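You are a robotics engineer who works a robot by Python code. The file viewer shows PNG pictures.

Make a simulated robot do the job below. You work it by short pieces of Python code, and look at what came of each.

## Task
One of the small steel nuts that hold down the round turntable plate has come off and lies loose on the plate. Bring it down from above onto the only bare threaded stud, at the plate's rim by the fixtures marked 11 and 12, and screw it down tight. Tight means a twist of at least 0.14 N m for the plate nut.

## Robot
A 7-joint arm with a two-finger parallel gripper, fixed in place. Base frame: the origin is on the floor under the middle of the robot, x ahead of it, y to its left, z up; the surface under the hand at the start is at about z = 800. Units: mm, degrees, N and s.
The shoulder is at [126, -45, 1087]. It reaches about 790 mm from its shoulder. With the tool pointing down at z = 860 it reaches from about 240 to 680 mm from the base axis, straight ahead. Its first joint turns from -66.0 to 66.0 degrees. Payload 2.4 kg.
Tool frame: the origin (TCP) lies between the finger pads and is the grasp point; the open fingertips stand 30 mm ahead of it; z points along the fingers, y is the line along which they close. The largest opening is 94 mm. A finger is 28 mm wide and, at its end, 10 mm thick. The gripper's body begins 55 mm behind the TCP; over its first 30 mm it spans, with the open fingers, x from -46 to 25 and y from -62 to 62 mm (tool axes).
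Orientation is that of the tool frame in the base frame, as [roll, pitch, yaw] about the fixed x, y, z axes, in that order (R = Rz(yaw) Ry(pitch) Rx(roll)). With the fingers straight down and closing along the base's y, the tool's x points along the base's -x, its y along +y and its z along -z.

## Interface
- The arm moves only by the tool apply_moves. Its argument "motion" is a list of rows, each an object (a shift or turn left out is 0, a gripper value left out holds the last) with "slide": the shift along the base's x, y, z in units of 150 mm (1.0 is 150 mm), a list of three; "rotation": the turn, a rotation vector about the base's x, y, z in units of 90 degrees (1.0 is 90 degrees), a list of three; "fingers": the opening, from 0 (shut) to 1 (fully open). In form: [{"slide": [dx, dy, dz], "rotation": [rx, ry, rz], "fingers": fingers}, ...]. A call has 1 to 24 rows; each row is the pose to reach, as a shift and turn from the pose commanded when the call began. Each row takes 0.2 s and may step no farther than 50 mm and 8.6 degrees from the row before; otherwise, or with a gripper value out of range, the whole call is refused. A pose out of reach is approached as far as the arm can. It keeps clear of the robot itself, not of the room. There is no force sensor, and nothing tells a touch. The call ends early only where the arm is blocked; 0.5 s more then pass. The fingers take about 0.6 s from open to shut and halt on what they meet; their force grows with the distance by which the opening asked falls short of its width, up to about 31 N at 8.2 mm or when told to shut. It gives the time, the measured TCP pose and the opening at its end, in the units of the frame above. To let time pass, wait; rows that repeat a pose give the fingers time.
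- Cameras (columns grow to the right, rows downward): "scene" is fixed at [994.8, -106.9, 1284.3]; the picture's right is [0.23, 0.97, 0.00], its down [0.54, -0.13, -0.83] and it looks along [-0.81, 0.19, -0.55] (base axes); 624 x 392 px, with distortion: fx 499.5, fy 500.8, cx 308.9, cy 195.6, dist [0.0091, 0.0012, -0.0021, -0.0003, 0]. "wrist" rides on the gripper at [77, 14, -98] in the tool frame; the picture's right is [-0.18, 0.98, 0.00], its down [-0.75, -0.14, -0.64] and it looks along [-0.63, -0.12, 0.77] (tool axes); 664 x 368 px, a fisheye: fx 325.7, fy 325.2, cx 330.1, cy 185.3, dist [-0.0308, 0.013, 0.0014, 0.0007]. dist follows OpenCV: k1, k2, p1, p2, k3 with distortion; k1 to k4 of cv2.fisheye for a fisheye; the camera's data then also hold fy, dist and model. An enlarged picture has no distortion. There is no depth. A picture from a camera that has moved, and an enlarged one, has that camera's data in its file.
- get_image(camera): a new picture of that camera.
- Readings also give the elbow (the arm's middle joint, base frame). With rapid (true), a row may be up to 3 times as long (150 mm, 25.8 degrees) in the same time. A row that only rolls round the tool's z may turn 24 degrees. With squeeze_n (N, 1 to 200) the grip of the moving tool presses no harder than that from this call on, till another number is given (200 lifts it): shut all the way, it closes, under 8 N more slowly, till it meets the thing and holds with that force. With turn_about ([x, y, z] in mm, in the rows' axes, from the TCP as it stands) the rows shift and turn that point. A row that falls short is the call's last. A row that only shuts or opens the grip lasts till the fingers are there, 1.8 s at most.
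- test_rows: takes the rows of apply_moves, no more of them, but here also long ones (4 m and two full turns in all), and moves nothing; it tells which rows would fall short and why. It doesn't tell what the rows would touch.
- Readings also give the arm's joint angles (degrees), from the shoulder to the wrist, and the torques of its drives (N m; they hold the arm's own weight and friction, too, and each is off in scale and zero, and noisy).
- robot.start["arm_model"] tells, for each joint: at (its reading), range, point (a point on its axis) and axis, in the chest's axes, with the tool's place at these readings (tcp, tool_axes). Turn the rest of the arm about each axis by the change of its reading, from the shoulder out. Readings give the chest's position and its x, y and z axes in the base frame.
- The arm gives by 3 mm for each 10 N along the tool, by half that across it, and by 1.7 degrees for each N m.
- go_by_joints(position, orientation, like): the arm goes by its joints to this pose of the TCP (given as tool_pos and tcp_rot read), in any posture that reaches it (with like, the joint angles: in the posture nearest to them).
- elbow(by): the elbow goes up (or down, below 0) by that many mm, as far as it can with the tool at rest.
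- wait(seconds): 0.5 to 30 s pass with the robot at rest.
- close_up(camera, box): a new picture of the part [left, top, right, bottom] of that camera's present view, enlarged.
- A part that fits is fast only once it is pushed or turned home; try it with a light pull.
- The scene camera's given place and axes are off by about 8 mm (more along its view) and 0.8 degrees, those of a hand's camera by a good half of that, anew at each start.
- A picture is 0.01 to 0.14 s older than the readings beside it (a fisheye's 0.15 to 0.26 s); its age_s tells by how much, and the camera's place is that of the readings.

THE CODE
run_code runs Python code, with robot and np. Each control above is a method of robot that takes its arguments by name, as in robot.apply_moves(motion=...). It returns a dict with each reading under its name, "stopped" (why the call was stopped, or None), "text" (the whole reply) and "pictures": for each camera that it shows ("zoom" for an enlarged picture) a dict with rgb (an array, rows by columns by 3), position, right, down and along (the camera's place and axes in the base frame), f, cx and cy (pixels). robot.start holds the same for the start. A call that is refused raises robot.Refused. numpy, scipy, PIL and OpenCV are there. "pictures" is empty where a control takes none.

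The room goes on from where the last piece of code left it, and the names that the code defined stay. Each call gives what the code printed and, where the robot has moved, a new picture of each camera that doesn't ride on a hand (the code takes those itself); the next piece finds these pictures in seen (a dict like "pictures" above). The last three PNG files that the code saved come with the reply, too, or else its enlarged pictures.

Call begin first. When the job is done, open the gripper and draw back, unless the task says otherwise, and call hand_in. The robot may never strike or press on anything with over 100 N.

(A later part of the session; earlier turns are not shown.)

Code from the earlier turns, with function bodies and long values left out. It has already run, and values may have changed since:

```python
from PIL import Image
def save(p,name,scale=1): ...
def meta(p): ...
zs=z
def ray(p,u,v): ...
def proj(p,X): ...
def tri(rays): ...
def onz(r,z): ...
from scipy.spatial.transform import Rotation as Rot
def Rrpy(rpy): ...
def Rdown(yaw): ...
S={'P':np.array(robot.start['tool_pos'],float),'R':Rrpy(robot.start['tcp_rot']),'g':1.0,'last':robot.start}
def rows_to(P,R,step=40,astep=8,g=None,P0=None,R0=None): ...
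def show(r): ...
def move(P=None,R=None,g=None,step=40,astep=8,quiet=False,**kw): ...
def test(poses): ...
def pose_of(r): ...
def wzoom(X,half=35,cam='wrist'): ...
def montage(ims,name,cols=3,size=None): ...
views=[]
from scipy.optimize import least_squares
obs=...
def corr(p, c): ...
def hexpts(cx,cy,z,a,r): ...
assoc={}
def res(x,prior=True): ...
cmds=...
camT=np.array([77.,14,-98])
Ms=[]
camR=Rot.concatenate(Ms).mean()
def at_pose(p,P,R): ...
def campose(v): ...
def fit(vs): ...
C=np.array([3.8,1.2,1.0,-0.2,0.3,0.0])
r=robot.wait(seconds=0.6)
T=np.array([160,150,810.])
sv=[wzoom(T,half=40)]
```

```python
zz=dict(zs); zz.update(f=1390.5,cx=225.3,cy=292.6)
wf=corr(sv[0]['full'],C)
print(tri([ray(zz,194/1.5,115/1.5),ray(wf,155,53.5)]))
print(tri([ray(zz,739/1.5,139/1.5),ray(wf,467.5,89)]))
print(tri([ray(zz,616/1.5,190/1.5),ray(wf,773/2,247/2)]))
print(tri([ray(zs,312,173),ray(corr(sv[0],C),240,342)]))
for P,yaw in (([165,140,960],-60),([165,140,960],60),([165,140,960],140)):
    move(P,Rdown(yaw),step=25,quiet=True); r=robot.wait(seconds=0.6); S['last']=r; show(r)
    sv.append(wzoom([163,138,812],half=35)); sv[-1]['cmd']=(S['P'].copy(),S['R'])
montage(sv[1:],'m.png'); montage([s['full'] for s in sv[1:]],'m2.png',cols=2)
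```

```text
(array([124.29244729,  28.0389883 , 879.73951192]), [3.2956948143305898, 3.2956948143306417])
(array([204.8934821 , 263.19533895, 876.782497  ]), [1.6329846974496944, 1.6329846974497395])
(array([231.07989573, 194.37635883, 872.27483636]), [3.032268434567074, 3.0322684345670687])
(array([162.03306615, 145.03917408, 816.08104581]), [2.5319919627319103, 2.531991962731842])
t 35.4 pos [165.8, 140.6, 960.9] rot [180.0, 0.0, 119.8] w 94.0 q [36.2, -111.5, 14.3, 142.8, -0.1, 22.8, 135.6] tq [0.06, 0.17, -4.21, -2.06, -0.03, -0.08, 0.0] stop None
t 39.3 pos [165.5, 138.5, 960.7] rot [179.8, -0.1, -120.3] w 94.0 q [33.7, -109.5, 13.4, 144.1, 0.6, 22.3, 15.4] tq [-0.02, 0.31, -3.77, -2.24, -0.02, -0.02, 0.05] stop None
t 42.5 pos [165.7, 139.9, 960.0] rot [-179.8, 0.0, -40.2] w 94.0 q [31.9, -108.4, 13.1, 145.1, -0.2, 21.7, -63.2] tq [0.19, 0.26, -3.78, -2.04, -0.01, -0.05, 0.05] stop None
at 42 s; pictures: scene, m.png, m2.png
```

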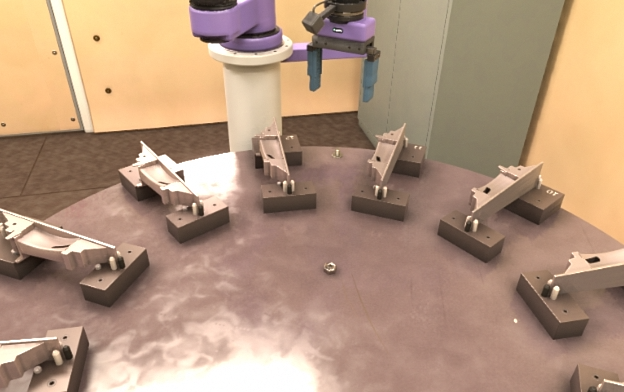

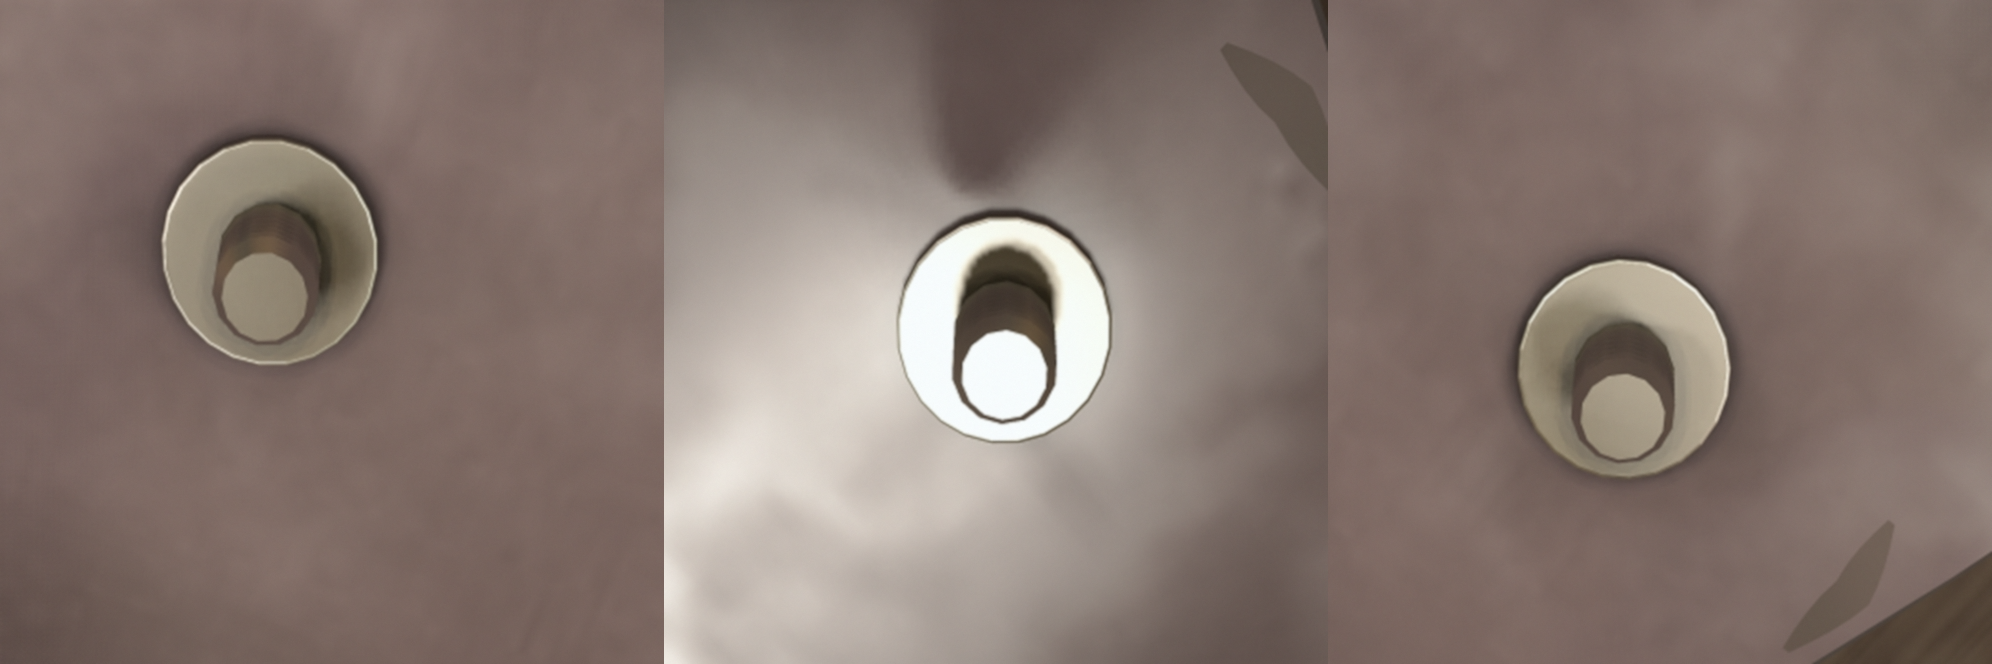

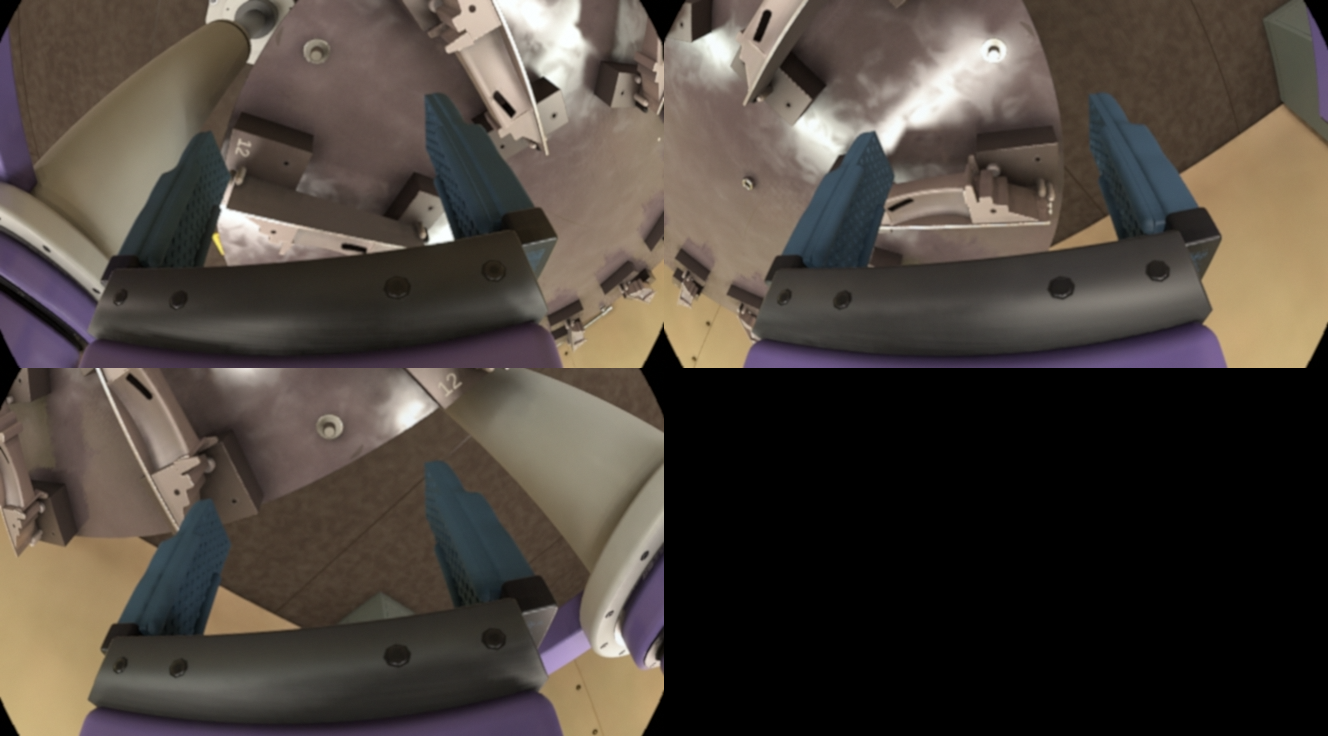

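```python
move(g=0.45,quiet=True)
for P,yaw in (([163,143,875],140),([163,143,875],225),([163,143,875],45),([163,143,875],-45)):
    if abs(yaw-(-45))<1 or True:
        # go by way of yaw steps under 180
        cur=S.get('yaw',140)
        if abs(yaw-cur)>170: move(P,Rdown((yaw+cur)/2),step=20,quiet=True)
    move(P,Rdown(yaw),step=20,quiet=True); S['yaw']=yaw; r=robot.wait(seconds=0.6); S['last']=r; show(r)
    sv.append(wzoom([163,143,812],half=35)); sv[-1]['cmd']=(S['P'].copy(),S['R'])
montage(sv[4:],'m.png',cols=2); montage([s['full'] for s in sv[4:]],'m2.png',cols=2)
```

```text
t 45.7 pos [163.3, 143.0, 874.7] rot [-179.8, 0.0, -40.2] w 42.4 q [41.6, -116.5, 36.3, 139.6, -0.7, 4.0, -64.1] tq [-0.01, 0.29, -5.55, -0.84, -0.01, -0.03, 0.01] stop None
t 48.8 pos [163.2, 142.8, 874.7] rot [-180.0, -0.2, 44.7] w 42.4 q [41.1, -116.1, 36.2, 139.8, -1.4, 3.7, -148.3] tq [0.12, 0.2, -5.29, -0.67, -0.01, -0.09, 0.02] stop None
t 55.1 pos [164.1, 143.1, 875.7] rot [-179.9, 0.1, -135.3] w 42.4 q [50.0, -122.6, 36.9, 135.7, -1.8, 7.3, 29.5] tq [-0.07, 0.18, -5.57, -0.84, 0.01, -0.06, -0.02] stop None
t 58.5 pos [163.5, 143.1, 875.7] rot [179.8, 0.0, 134.9] w 42.4 q [49.8, -122.4, 36.9, 135.8, 0.4, 7.2, 117.4] tq [-0.13, 0.4, -5.6, -1.04, -0.03, -0.06, -0.02] stop None
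at 58 s; pictures: scene, m.png, m2.png
```

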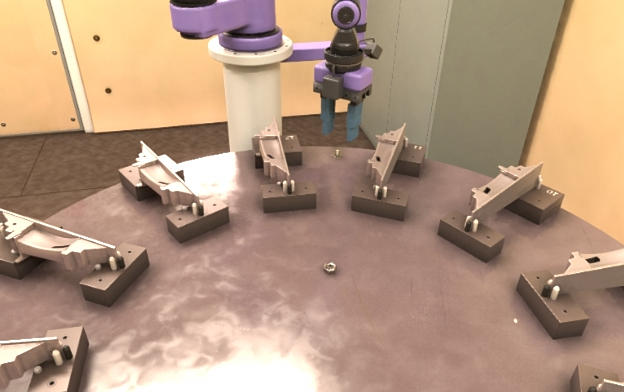

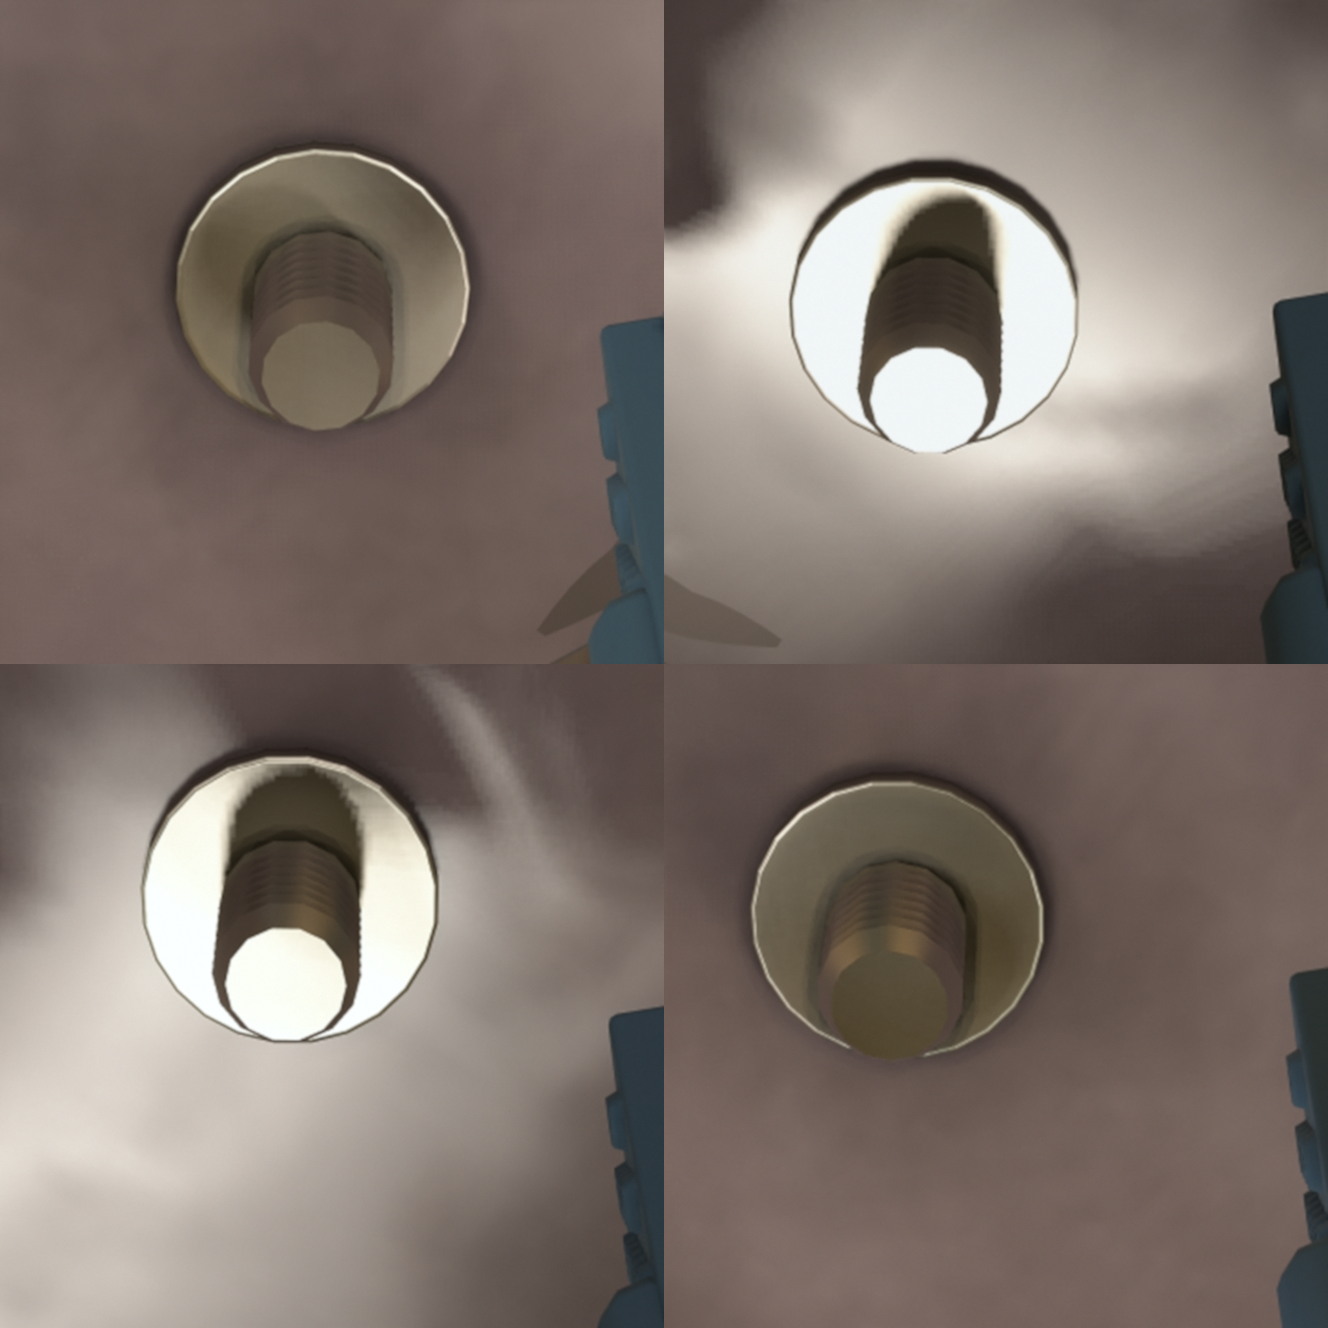

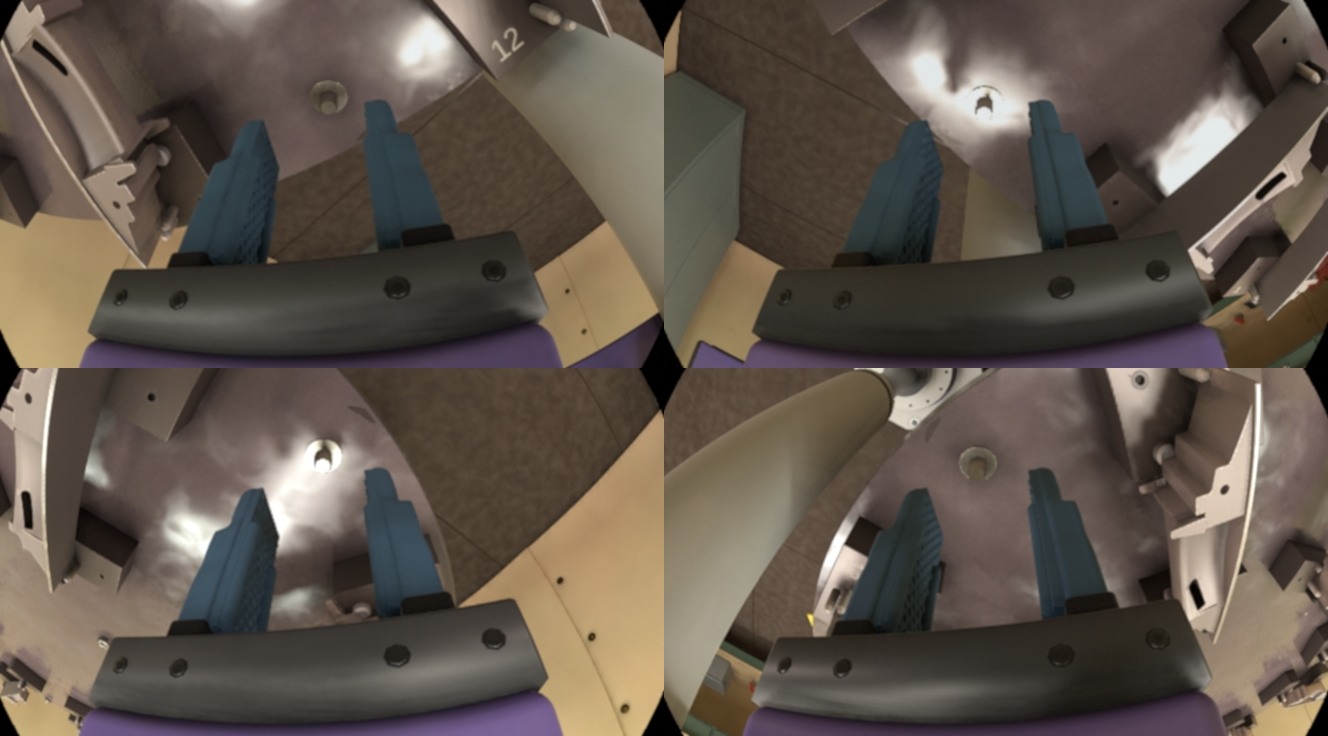

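```python
so=[((240,342),(244,314),158),((264,297),(270,252),215),((340,376),(340,330),213),((295,417),(296,368),211),((320,376),(323,289),293),((264,400),(270,312),287),((286,320),(290,235),296),((225,341),(234,254),292)]
for v,(P,y) in zip(views,cmds): v['cmd']=(np.array(P,float),Rdown(y))
def best(v):
    P,R=v['cmd']; Pc,Rc=campose(v); Pt,Rt=v['tool']
    return at_pose(v,(2*P+Pc+Pt)/4,Rot.concatenate([R,Rc,Rt]).mean())
for v in sv:
    P,R=v['cmd']; Pc,Rc=campose(v); Pt,Rt=v['tool']
    print(np.round(Pt-P,1),np.round(Pc-P,1),np.round((Rt*R.inv()).as_rotvec(degrees=True),2),np.round((Rc*R.inv()).as_rotvec(degrees=True),2))
BV=[best(v) for v in views]; BS=[best(v) for v in sv]
def circ(c,r,n=48):
    t=np.linspace(0,2*np.pi,n,endpoint=False); return np.c_[c[0]+r*np.cos(t),c[1]+r*np.sin(t),np.full(n,c[2])]
def pz(p,X):
    d=np.atleast_2d(X)-p['position']; a=d@p['along']
    return np.c_[p['cx']+p['f']*(d@p['right'])/a,p['cy']+p['f']*(d@p['down'])/a]
def sh(p,d):
    q=dict(p); q['position']=p['position']+d; return q
def res2(x):
    c=x[:6]; nx,ny,zt,a,r,h=x[6:12]; sx,sy,sz,wz,wr=x[12:17]; D=x[17:].reshape(-1,3); out=[]
    for k,(off,top,bot) in obs.items():
        q=sh(corr(BV[k],c),D[k]); T=pz(q,hexpts(nx,ny,zt,a,r)); B=pz(q,hexpts(nx,ny,zt-h,a,r))
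        out+=list(((T[assoc[k][0]]-np.array(top)+[off,0])/2.5).ravel())
        out+=list(((B[assoc[k][1]]-np.array(bot)+[off,0])/2.5).ravel())
    for k,(t,w,wd) in enumerate(so):
        q=sh(corr(BS[k],c),D[9+k])
        out+=list((pz(q,[sx,sy,sz])[0]-t)/1.5); W=pz(q,circ([sx,sy,wz],wr))
        out+=list(((W.max(0)+W.min(0))/2-w)/1.5); out.append((np.ptp(W[:,0])-wd)/1.5)
    out+=list(c[:3]/3)+list(c[3:]/0.3)+list(D.ravel()/0.4)
    return np.array(out)
f=least_squares(res2,np.r_[C,480,40,812,30,9.5,7,163,143,818,803,10,np.zeros(17*3)])
np.set_printoptions(suppress=True,linewidth=160)
print(np.round(f.x[:17],2)); print(np.round(np.sqrt(np.diag(np.linalg.inv(f.jac.T@f.jac)))[:17],2)); print(np.round(f.x[17:].reshape(-1,3),2), f.cost*2,len(f.fun))
C=f.x[:6].copy(); X1=f.x.copy()
```

```text
[ 0.5 -0.9  0.2] [1.2 0.2 0.2] [ 0.1 -0.2  0. ] [ 0.2   0.03 -0.08]
[0.8 0.6 0.9] [0.7 1.8 0.2] [ 0.  -0.  -0.2] [ 0.15 -0.08 -0.2 ]
[ 0.5 -1.5  0.7] [0.5 1.6 0.3] [ 0.01  0.22 -0.3 ] [ 0.14  0.21 -0.23]
[ 0.7 -0.1  0. ] [-0.4  0.6  0.1] [ 0.15 -0.13 -0.2 ] [ 0.18 -0.08 -0.2 ]
[ 0.3  0.  -0.3] [-0.3 -0.3  1.1] [ 0.15 -0.13 -0.2 ] [ 0.07 -0.07 -0.33]
[ 0.2 -0.2 -0.3] [ 0.9 -0.1 -0.2] [ 0.14 -0.14 -0.3 ] [ 0.18 -0.22 -0.3 ]
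[1.1 0.1 0.7] [ 1.5  1.8 -0.1] [-0.   -0.14 -0.3 ] [ 0.02 -0.18 -0.12]
[0.5 0.1 0.7] [ 1.3  1.4 -0.1] [ 0.14 -0.14 -0.1 ] [ 0.09 -0.   -0.18]
[  4.64   1.48   1.22  -0.05   0.12  -0.11 479.69  40.13 811.53  29.74   9.57   6.86 159.52 141.29 818.19 805.28  10.45]
[0.53 2.02 2.35 0.14 0.19 0.2  0.15 0.15 3.12 0.28 0.06 0.13 0.16 0.16 3.17 3.19 0.07]
[[ 0.66  0.32  0.21]
 [ 0.21  0.02  0.02]
 [ 0.24  0.16  0.05]
 [-0.24  0.04 -0.06]
 [-0.33 -0.04 -0.06]
 [ 0.57 -0.21  0.13]
 [-0.61 -0.27 -0.03]
 [-0.47  0.24 -0.32]
 [-0.03 -0.27  0.06]
 [-0.27 -0.57 -0.  ]
 [ 0.25  0.48 -0.15]
 [-0.45  0.13  0.03]
 [ 0.32  0.01 -0.08]
 [-0.25  0.11 -0.15]
 [ 0.04  0.05  0.03]
 [ 0.38 -0.05  0.23]
 [-0.02 -0.17  0.09]] 122.15066354117069 247
at 58 s; pictures: none, as the robot has not moved
```

```python
move([163,143,960],Rdown(0),step=25,quiet=True); 
move([479.7,40.1,960],Rdown(29.7),step=35,quiet=True)
move([479.7,40.1,860],step=20,g=0.36,quiet=True)
move([479.7,40.1,845],step=5,quiet=True); r=robot.wait(seconds=0.6); S['last']=r; show(r)
def szoom(X,half=40):
    p=seen['scene']; u,v=proj(p,X)
    return robot.close_up(camera='scene',box=[int(u-half*1.3),int(v-half*0.82),int(u+half*1.3),int(v+half*0.82)])['pictures']['zoom']
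a=wzoom([479.7,40.1,811],half=60); b=szoom([479.7,46,815]); save(a,'a.png',1.5); save(b,'b.png',2)
```

```text
t 65.7 pos [479.5, 39.0, 846.2] rot [180.0, 0.1, -150.2] w 33.2 q [47.0, -66.5, 55.3, 94.8, 0.1, 29.9, -10.4] tq [0.05, 0.11, -8.56, -2.59, 0.0, -0.04, 0.01] stop None
at 66 s; pictures: scene, a.png, b.png
```

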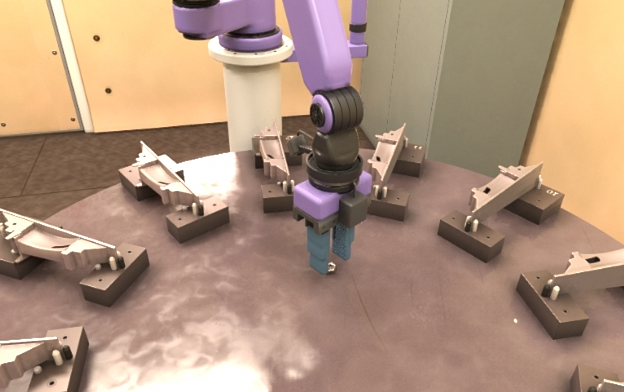

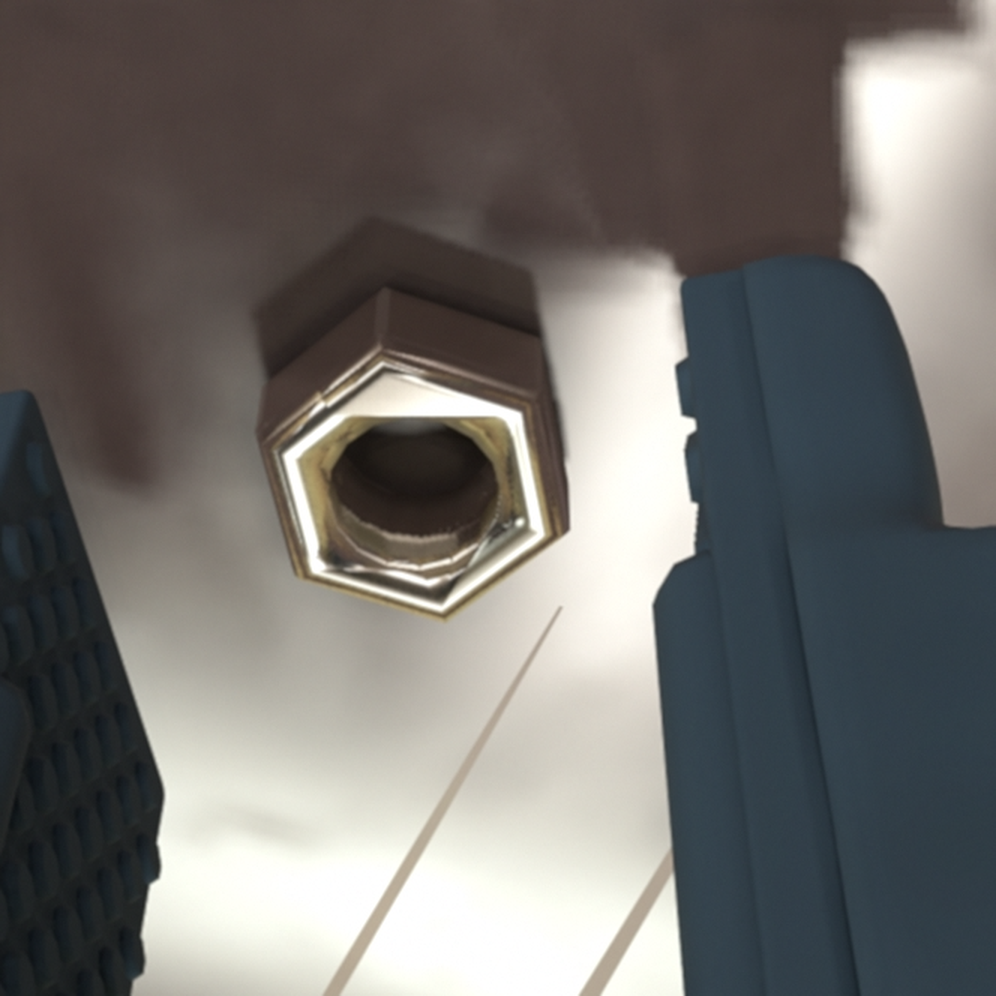

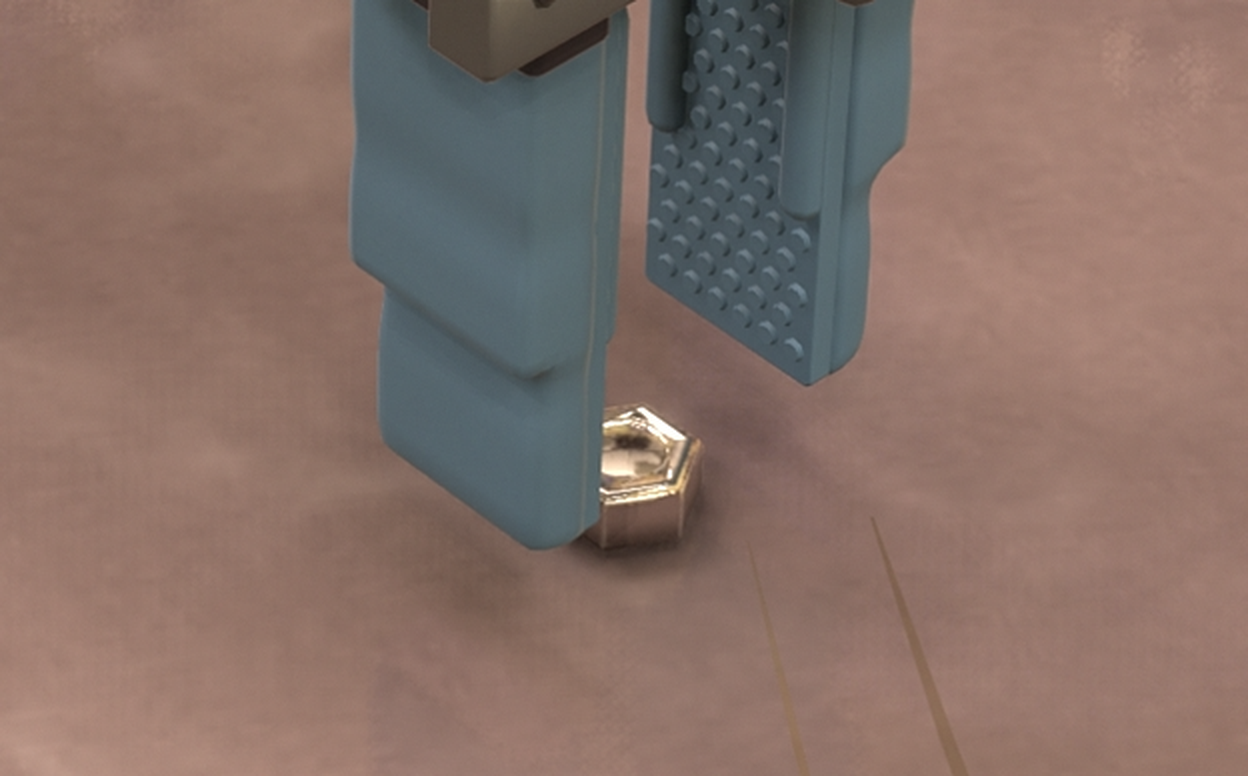

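```python
a0=a; a0['cmd']=(S['P'].copy(),S['R']); b0=b
log=[]
for z in (840,837,835,834,833,832):
    move([479.7,40.1,z],step=3,quiet=True); 
    rs=[robot.wait(seconds=0.5) for i in range(2)]; S['last']=rs[-1]
    tq=np.mean([r['joint torques'] for r in rs],0); print(z,rs[-1]['tool_pos'],np.round(tq,2))
    log.append(tq)
    if len(log)>1 and tq[2]-log[0][2]>1.5: break
a=wzoom([479.7,40.1,807],half=60); b=szoom([479.7,46,815]); save(a,'a.png',1.5); save(b,'b.png',2)
```

```text
840 [479.2, 38.8, 840.5] [ 0.09  0.18 -8.39 -2.46 -0.02 -0.03  0.02]
837 [481.3, 38.5, 837.9] [-0.07  0.22 -8.52 -2.56 -0.01 -0.02  0.02]
835 [480.0, 40.7, 835.8] [ 0.15  0.21 -8.47 -2.42  0.   -0.03  0.02]
834 [480.6, 39.8, 833.4] [ 0.04  0.08 -8.36 -2.42 -0.02 -0.03  0.01]
833 [480.0, 39.7, 833.1] [-0.08  0.19 -8.38 -2.38  0.   -0.04  0.  ]
832 [479.3, 39.7, 832.6] [ 0.12  0.16 -8.54 -2.41 -0.02 -0.04  0.01]
at 75 s; pictures: scene, a.png, b.png
```

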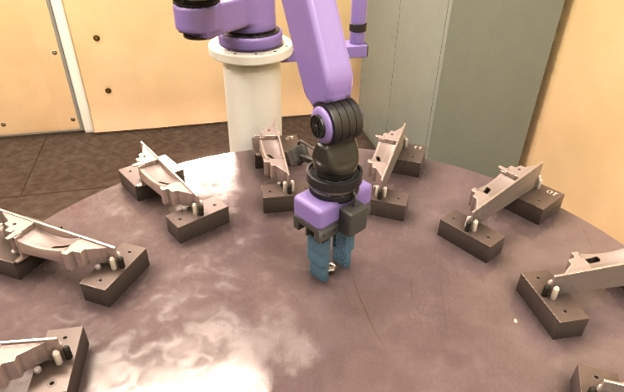

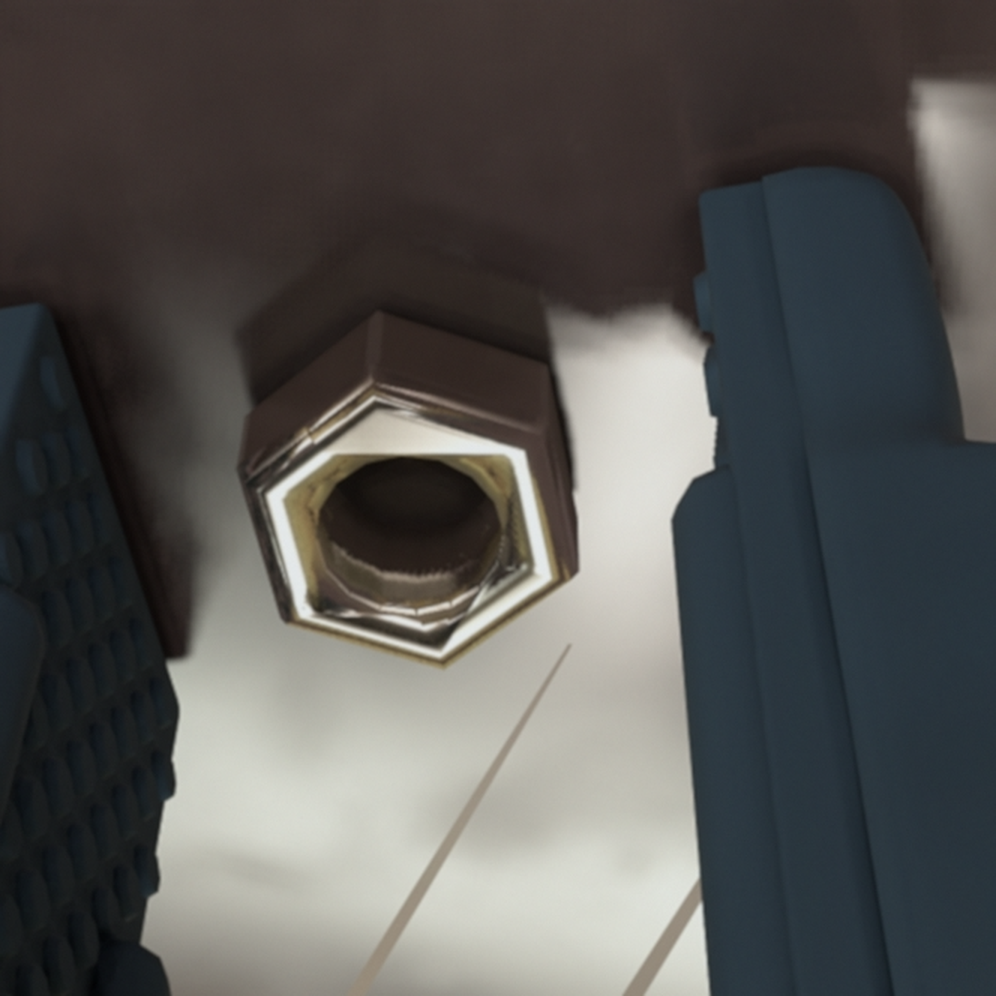

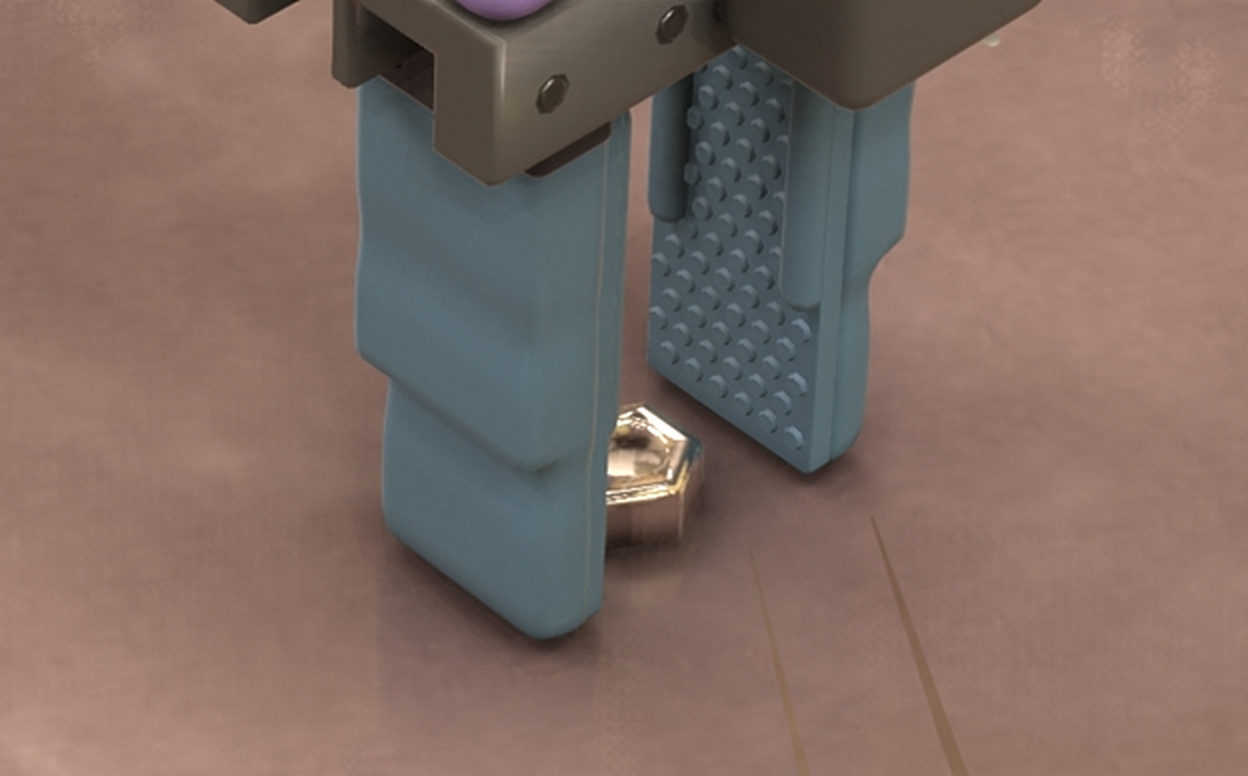

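```python
a1=a; a1['cmd']=(S['P'].copy(),S['R'])
I=Rot.identity()
def toolcam(p,c=None):  # camera in the tool frame
    return corr(at_pose(p,np.zeros(3),I),C if c is None else c)
ex=[(a0,[(385,350),(538,393),(569,528),(445,621),(298,577),(259,440)],[(387,287),(540,335),(268,380)],[(682,280),(28,390),(163,795)]),
    (a1,[(376,380),(545,428),(578,572),(446,668),(283,621),(240,472)],[(379,310),(547,363),(249,408)],[(700,193),(45,304),(179,708)])]
BE=[best(e[0]) for e in ex]
eas=[]
for q,e in zip(BE,ex):
    Tt=np.array([onz(ray(corr(q,C),u/1.5,v/1.5),811) for u,v in e[1]]); c=Tt.mean(0)
    ang=np.degrees(np.arctan2(Tt[:,1]-c[1],Tt[:,0]-c[0])); idx=np.round((ang-30)/60).astype(int)%6; eas.append((idx,[idx[0],idx[1],idx[5]]))
def res3(x):
    out=list(res2(x[:68])); c=x[:6]; nx,ny,zt,a_,r,h=x[6:12]; D=x[68:74].reshape(2,3); hw,hy,tz=x[74:77]
    for k,e in enumerate(ex):
        q=sh(corr(BE[k],c),D[k]); T=pz(q,hexpts(nx,ny,zt,a_,r)); B=pz(q,hexpts(nx,ny,zt-h,a_,r))
        out+=list(((T[eas[k][0]]-np.array(e[1])/1.5)/2.5).ravel()); out+=list(((B[eas[k][1]]-np.array(e[2])/1.5)/2.5).ravel())
        F=pz(toolcam(e[0],c),np.array([[hw,hy,tz],[hw,-hy,tz],[-hw,-hy,tz]]))
        out+=list(((F-np.array(e[3])/1.5)/2).ravel())
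    out+=list(D.ravel()/0.4)+[(hw-14)/0.5,(tz-30)/0.4,(zt-h/2-804)/0.6]
    return np.array(out)
f=least_squares(res3,np.r_[X1,np.zeros(6),14,17.5,30])
print(np.round(f.x[:17],2)); print(np.round(np.sqrt(np.diag(np.linalg.inv(f.jac.T@f.jac)))[:17],2)); print(np.round(f.x[68:],2), f.cost*2,len(f.fun))
C=f.x[:6].copy(); X2=f.x.copy()
q=toolcam(a1); 
for tz in (24,24.5,25):
    Tt=np.array([onz(ray(q,u/1.5,v/1.5),tz) for u,v in ex[1][1]]); c=Tt.mean(0); print(np.round(c,2),np.linalg.norm(Tt-c,axis=1).mean(), np.degrees(np.arctan2(Tt[:,1]-c[1],Tt[:,0]-c[0])).round(1))
```

```text
[  5.52  -1.19   3.66  -0.11  -0.06  -0.18 479.7   40.16 807.46  29.73   9.59   6.91 159.5  141.27 814.06 801.14  10.49]
[0.29 0.37 0.98 0.13 0.12 0.14 0.15 0.13 0.4  0.21 0.06 0.11 0.16 0.15 0.59 0.64 0.06]
[ 0.08 -0.08  0.14 -0.16  0.3  -0.08 13.84 17.79 29.94] 150.03493394295492 304
[ 0.19 -0.33 24.  ] 9.54979219931304 [   0.3   59.9  118.3 -179.9 -119.9  -58.7]
[-0.13 -0.41 24.5 ] 9.59011057257464 [   0.3   59.9  118.3 -179.9 -119.9  -58.7]
[-0.44 -0.49 25.  ] 9.630428945836234 [   0.3   59.9  118.3 -179.9 -119.9  -58.7]
at 75 s; pictures: none, as the robot has not moved
```

```python
move([479.7,40.1,831.4],step=3,quiet=True)
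move(g=0.25)
move(g=0.0,squeeze_n=20); r=robot.wait(seconds=1.0); S['last']=r; show(r)
g0=wzoom([479.7,40.1,807],half=45)
move([479.7,40.1,850],step=5,quiet=True); r=robot.wait(seconds=0.6); S['last']=r; show(r)
def tzoom(Xt=(0,0,25),half=45):
    r=robot.get_image(camera='wrist'); p=r['pictures']['wrist']
    u,v=proj(toolcam(p),np.array(Xt,float))
    z=robot.close_up(camera='wrist',box=[int(u-half),int(v-half),int(u-half)+2*half,int(v-half)+2*half])['pictures']['zoom']
    z['tool']=pose_of(S['last']); z['full']=p; z['cmd']=(S['P'].copy(),S['R']); return z
g1=tzoom(); b=szoom([479.7,46,825]); montage([g0,g1],'a.png'); save(b,'b.png',2)
```

```text
t 75.9 pos [479.3, 39.7, 832.6] rot [180.0, 0.1, -150.2] w 23.2 q [46.6, -66.1, 57.5, 94.1, 0.1, 28.3, -10.3] tq [0.14, 0.11, -8.43, -2.41, -0.03, -0.03, -0.01] stop None
t 76.7 pos [479.3, 39.7, 832.5] rot [180.0, 0.1, -150.2] w 16.3 q [46.6, -66.1, 57.5, 94.1, 0.1, 28.3, -10.3] tq [0.08, 0.44, -8.5, -2.33, 0.01, -0.04, -0.01] stop None
t 77.7 pos [479.3, 39.7, 832.5] rot [180.0, 0.1, -150.2] w 16.3 q [46.6, -66.1, 57.5, 94.1, 0.1, 28.3, -10.3] tq [0.15, 0.12, -8.43, -2.49, -0.04, -0.06, 0.03] stop None
t 79.5 pos [480.2, 39.7, 851.1] rot [180.0, 0.1, -150.2] w 16.3 q [46.7, -66.0, 54.5, 95.1, 0.1, 30.3, -10.5] tq [0.02, 0.21, -8.3, -2.57, 0.0, -0.02, 0.01] stop None
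at 80 s; pictures: scene, a.png, b.png
```

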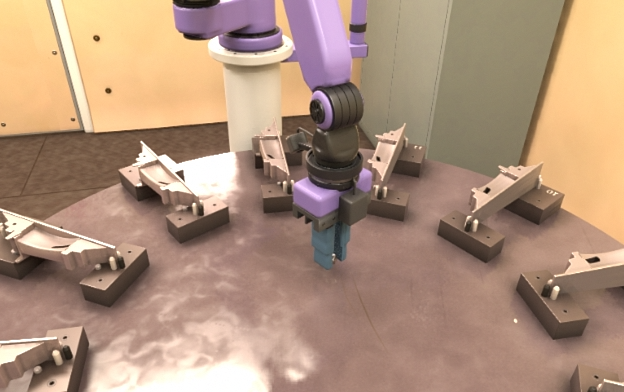

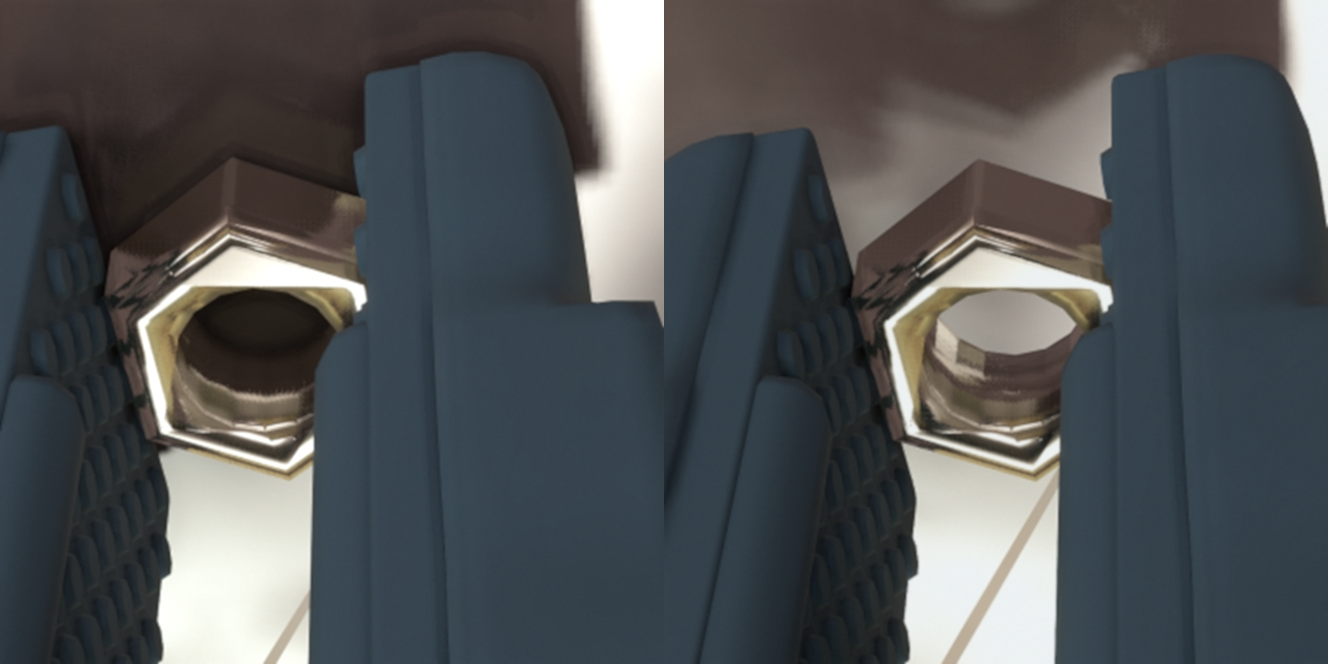

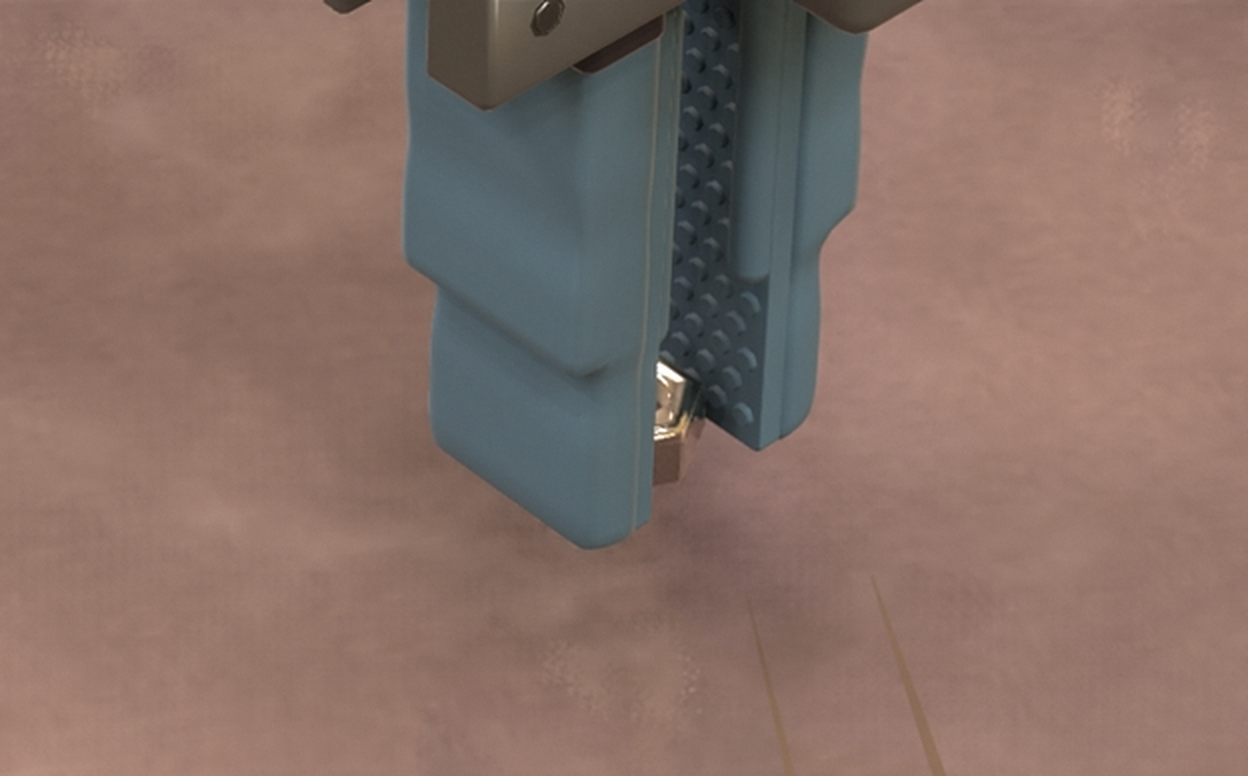

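```python
move([479.7,40.1,950],step=25,quiet=True,squeeze_n=31)
move([159.5,141.3,950],Rdown(90),step=25,quiet=True)
move([159.5,141.3,880],step=15,quiet=True)
move([159.5,141.3,861],step=6,quiet=True); r=robot.wait(seconds=0.8); S['last']=r; show(r)
h1=tzoom((0,0,33),half=45); b=szoom([160,147,825],half=32); save(h1,'a.png',1.5); save(b,'b.png',2)
```

```text
t 87.4 pos [160.4, 140.4, 860.4] rot [-180.0, 0.1, -90.0] w 15.9 q [42.8, -117.8, 39.6, 139.0, -1.7, 1.3, -13.2] tq [-0.18, 0.28, -5.49, -0.39, -0.01, -0.03, 0.0] stop None
at 87 s; pictures: scene, a.png, b.png
```

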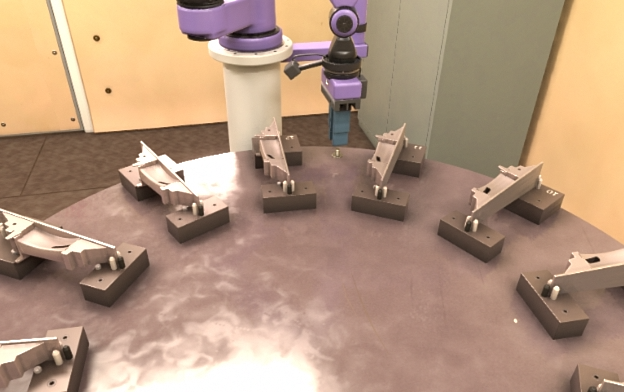

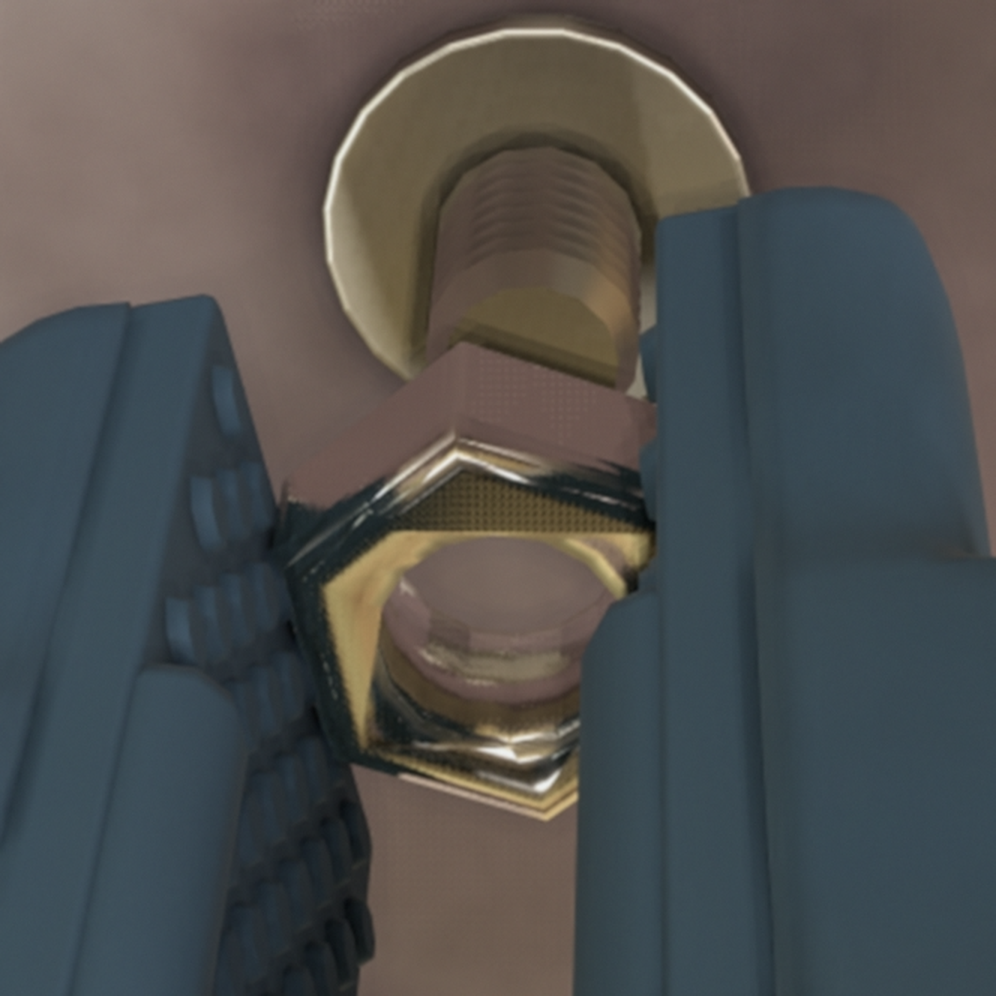

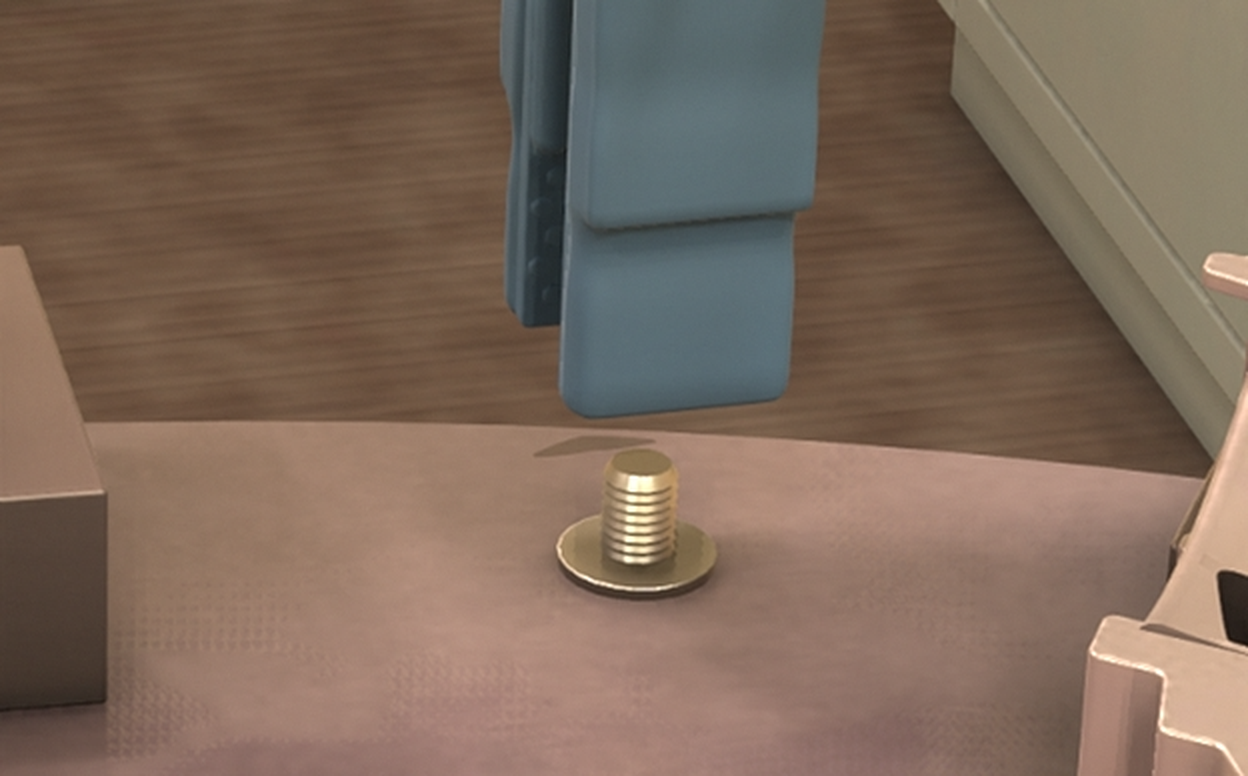

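```python
from PIL import ImageDraw
ST=np.array([159.5,141.3]); 
def overlay(z,name=None,scale=1.5,nut=(0,0,23.9),P=None):
    im=Image.fromarray(z['rgb']).resize((int(z['rgb'].shape[1]*scale),int(z['rgb'].shape[0]*scale)),Image.LANCZOS); d=ImageDraw.Draw(im)
    Pc,Rc=z['cmd']; q=corr(at_pose(z,Pc if P is None else P,Rc),C)
    def poly(U,col): U=(U+0.5)*scale; d.line([tuple(u) for u in U]+[tuple(U[0])],fill=col,width=1)
    poly(pz(q,circ([*ST,801.14],10.49)),'red'); poly(pz(q,circ([*ST,801.14],5)),'red'); poly(pz(q,circ([*ST,814.06],4)),'red')
    t=toolcam(z); poly(pz(t,hexpts(nut[0],nut[1],nut[2],0,9.59)),'lime'); poly(pz(t,hexpts(nut[0],nut[1],nut[2]+6.9,0,9.59)),'cyan')
    if name: im.save(name)
    return np.array(im)
overlay(h1,'c.png')
move([159.5,141.3,852],Rdown(163.5),step=3,quiet=True); r=robot.wait(seconds=0.8); S['last']=r; show(r)
h2=tzoom((0,0,33),half=45); b=szoom([160,147,820],half=32); overlay(h2,'a.png'); save(b,'b.png',2)
```

```text
t 90.6 pos [159.1, 142.1, 852.8] rot [179.9, 0.2, -16.9] w 15.9 q [41.9, -117.2, 41.7, 138.6, -38.1, -0.2, -49.7] tq [0.19, 0.25, -5.41, -0.45, -0.02, -0.02, 0.01] stop None
at 91 s; pictures: scene, c.png, a.png, b.png
```

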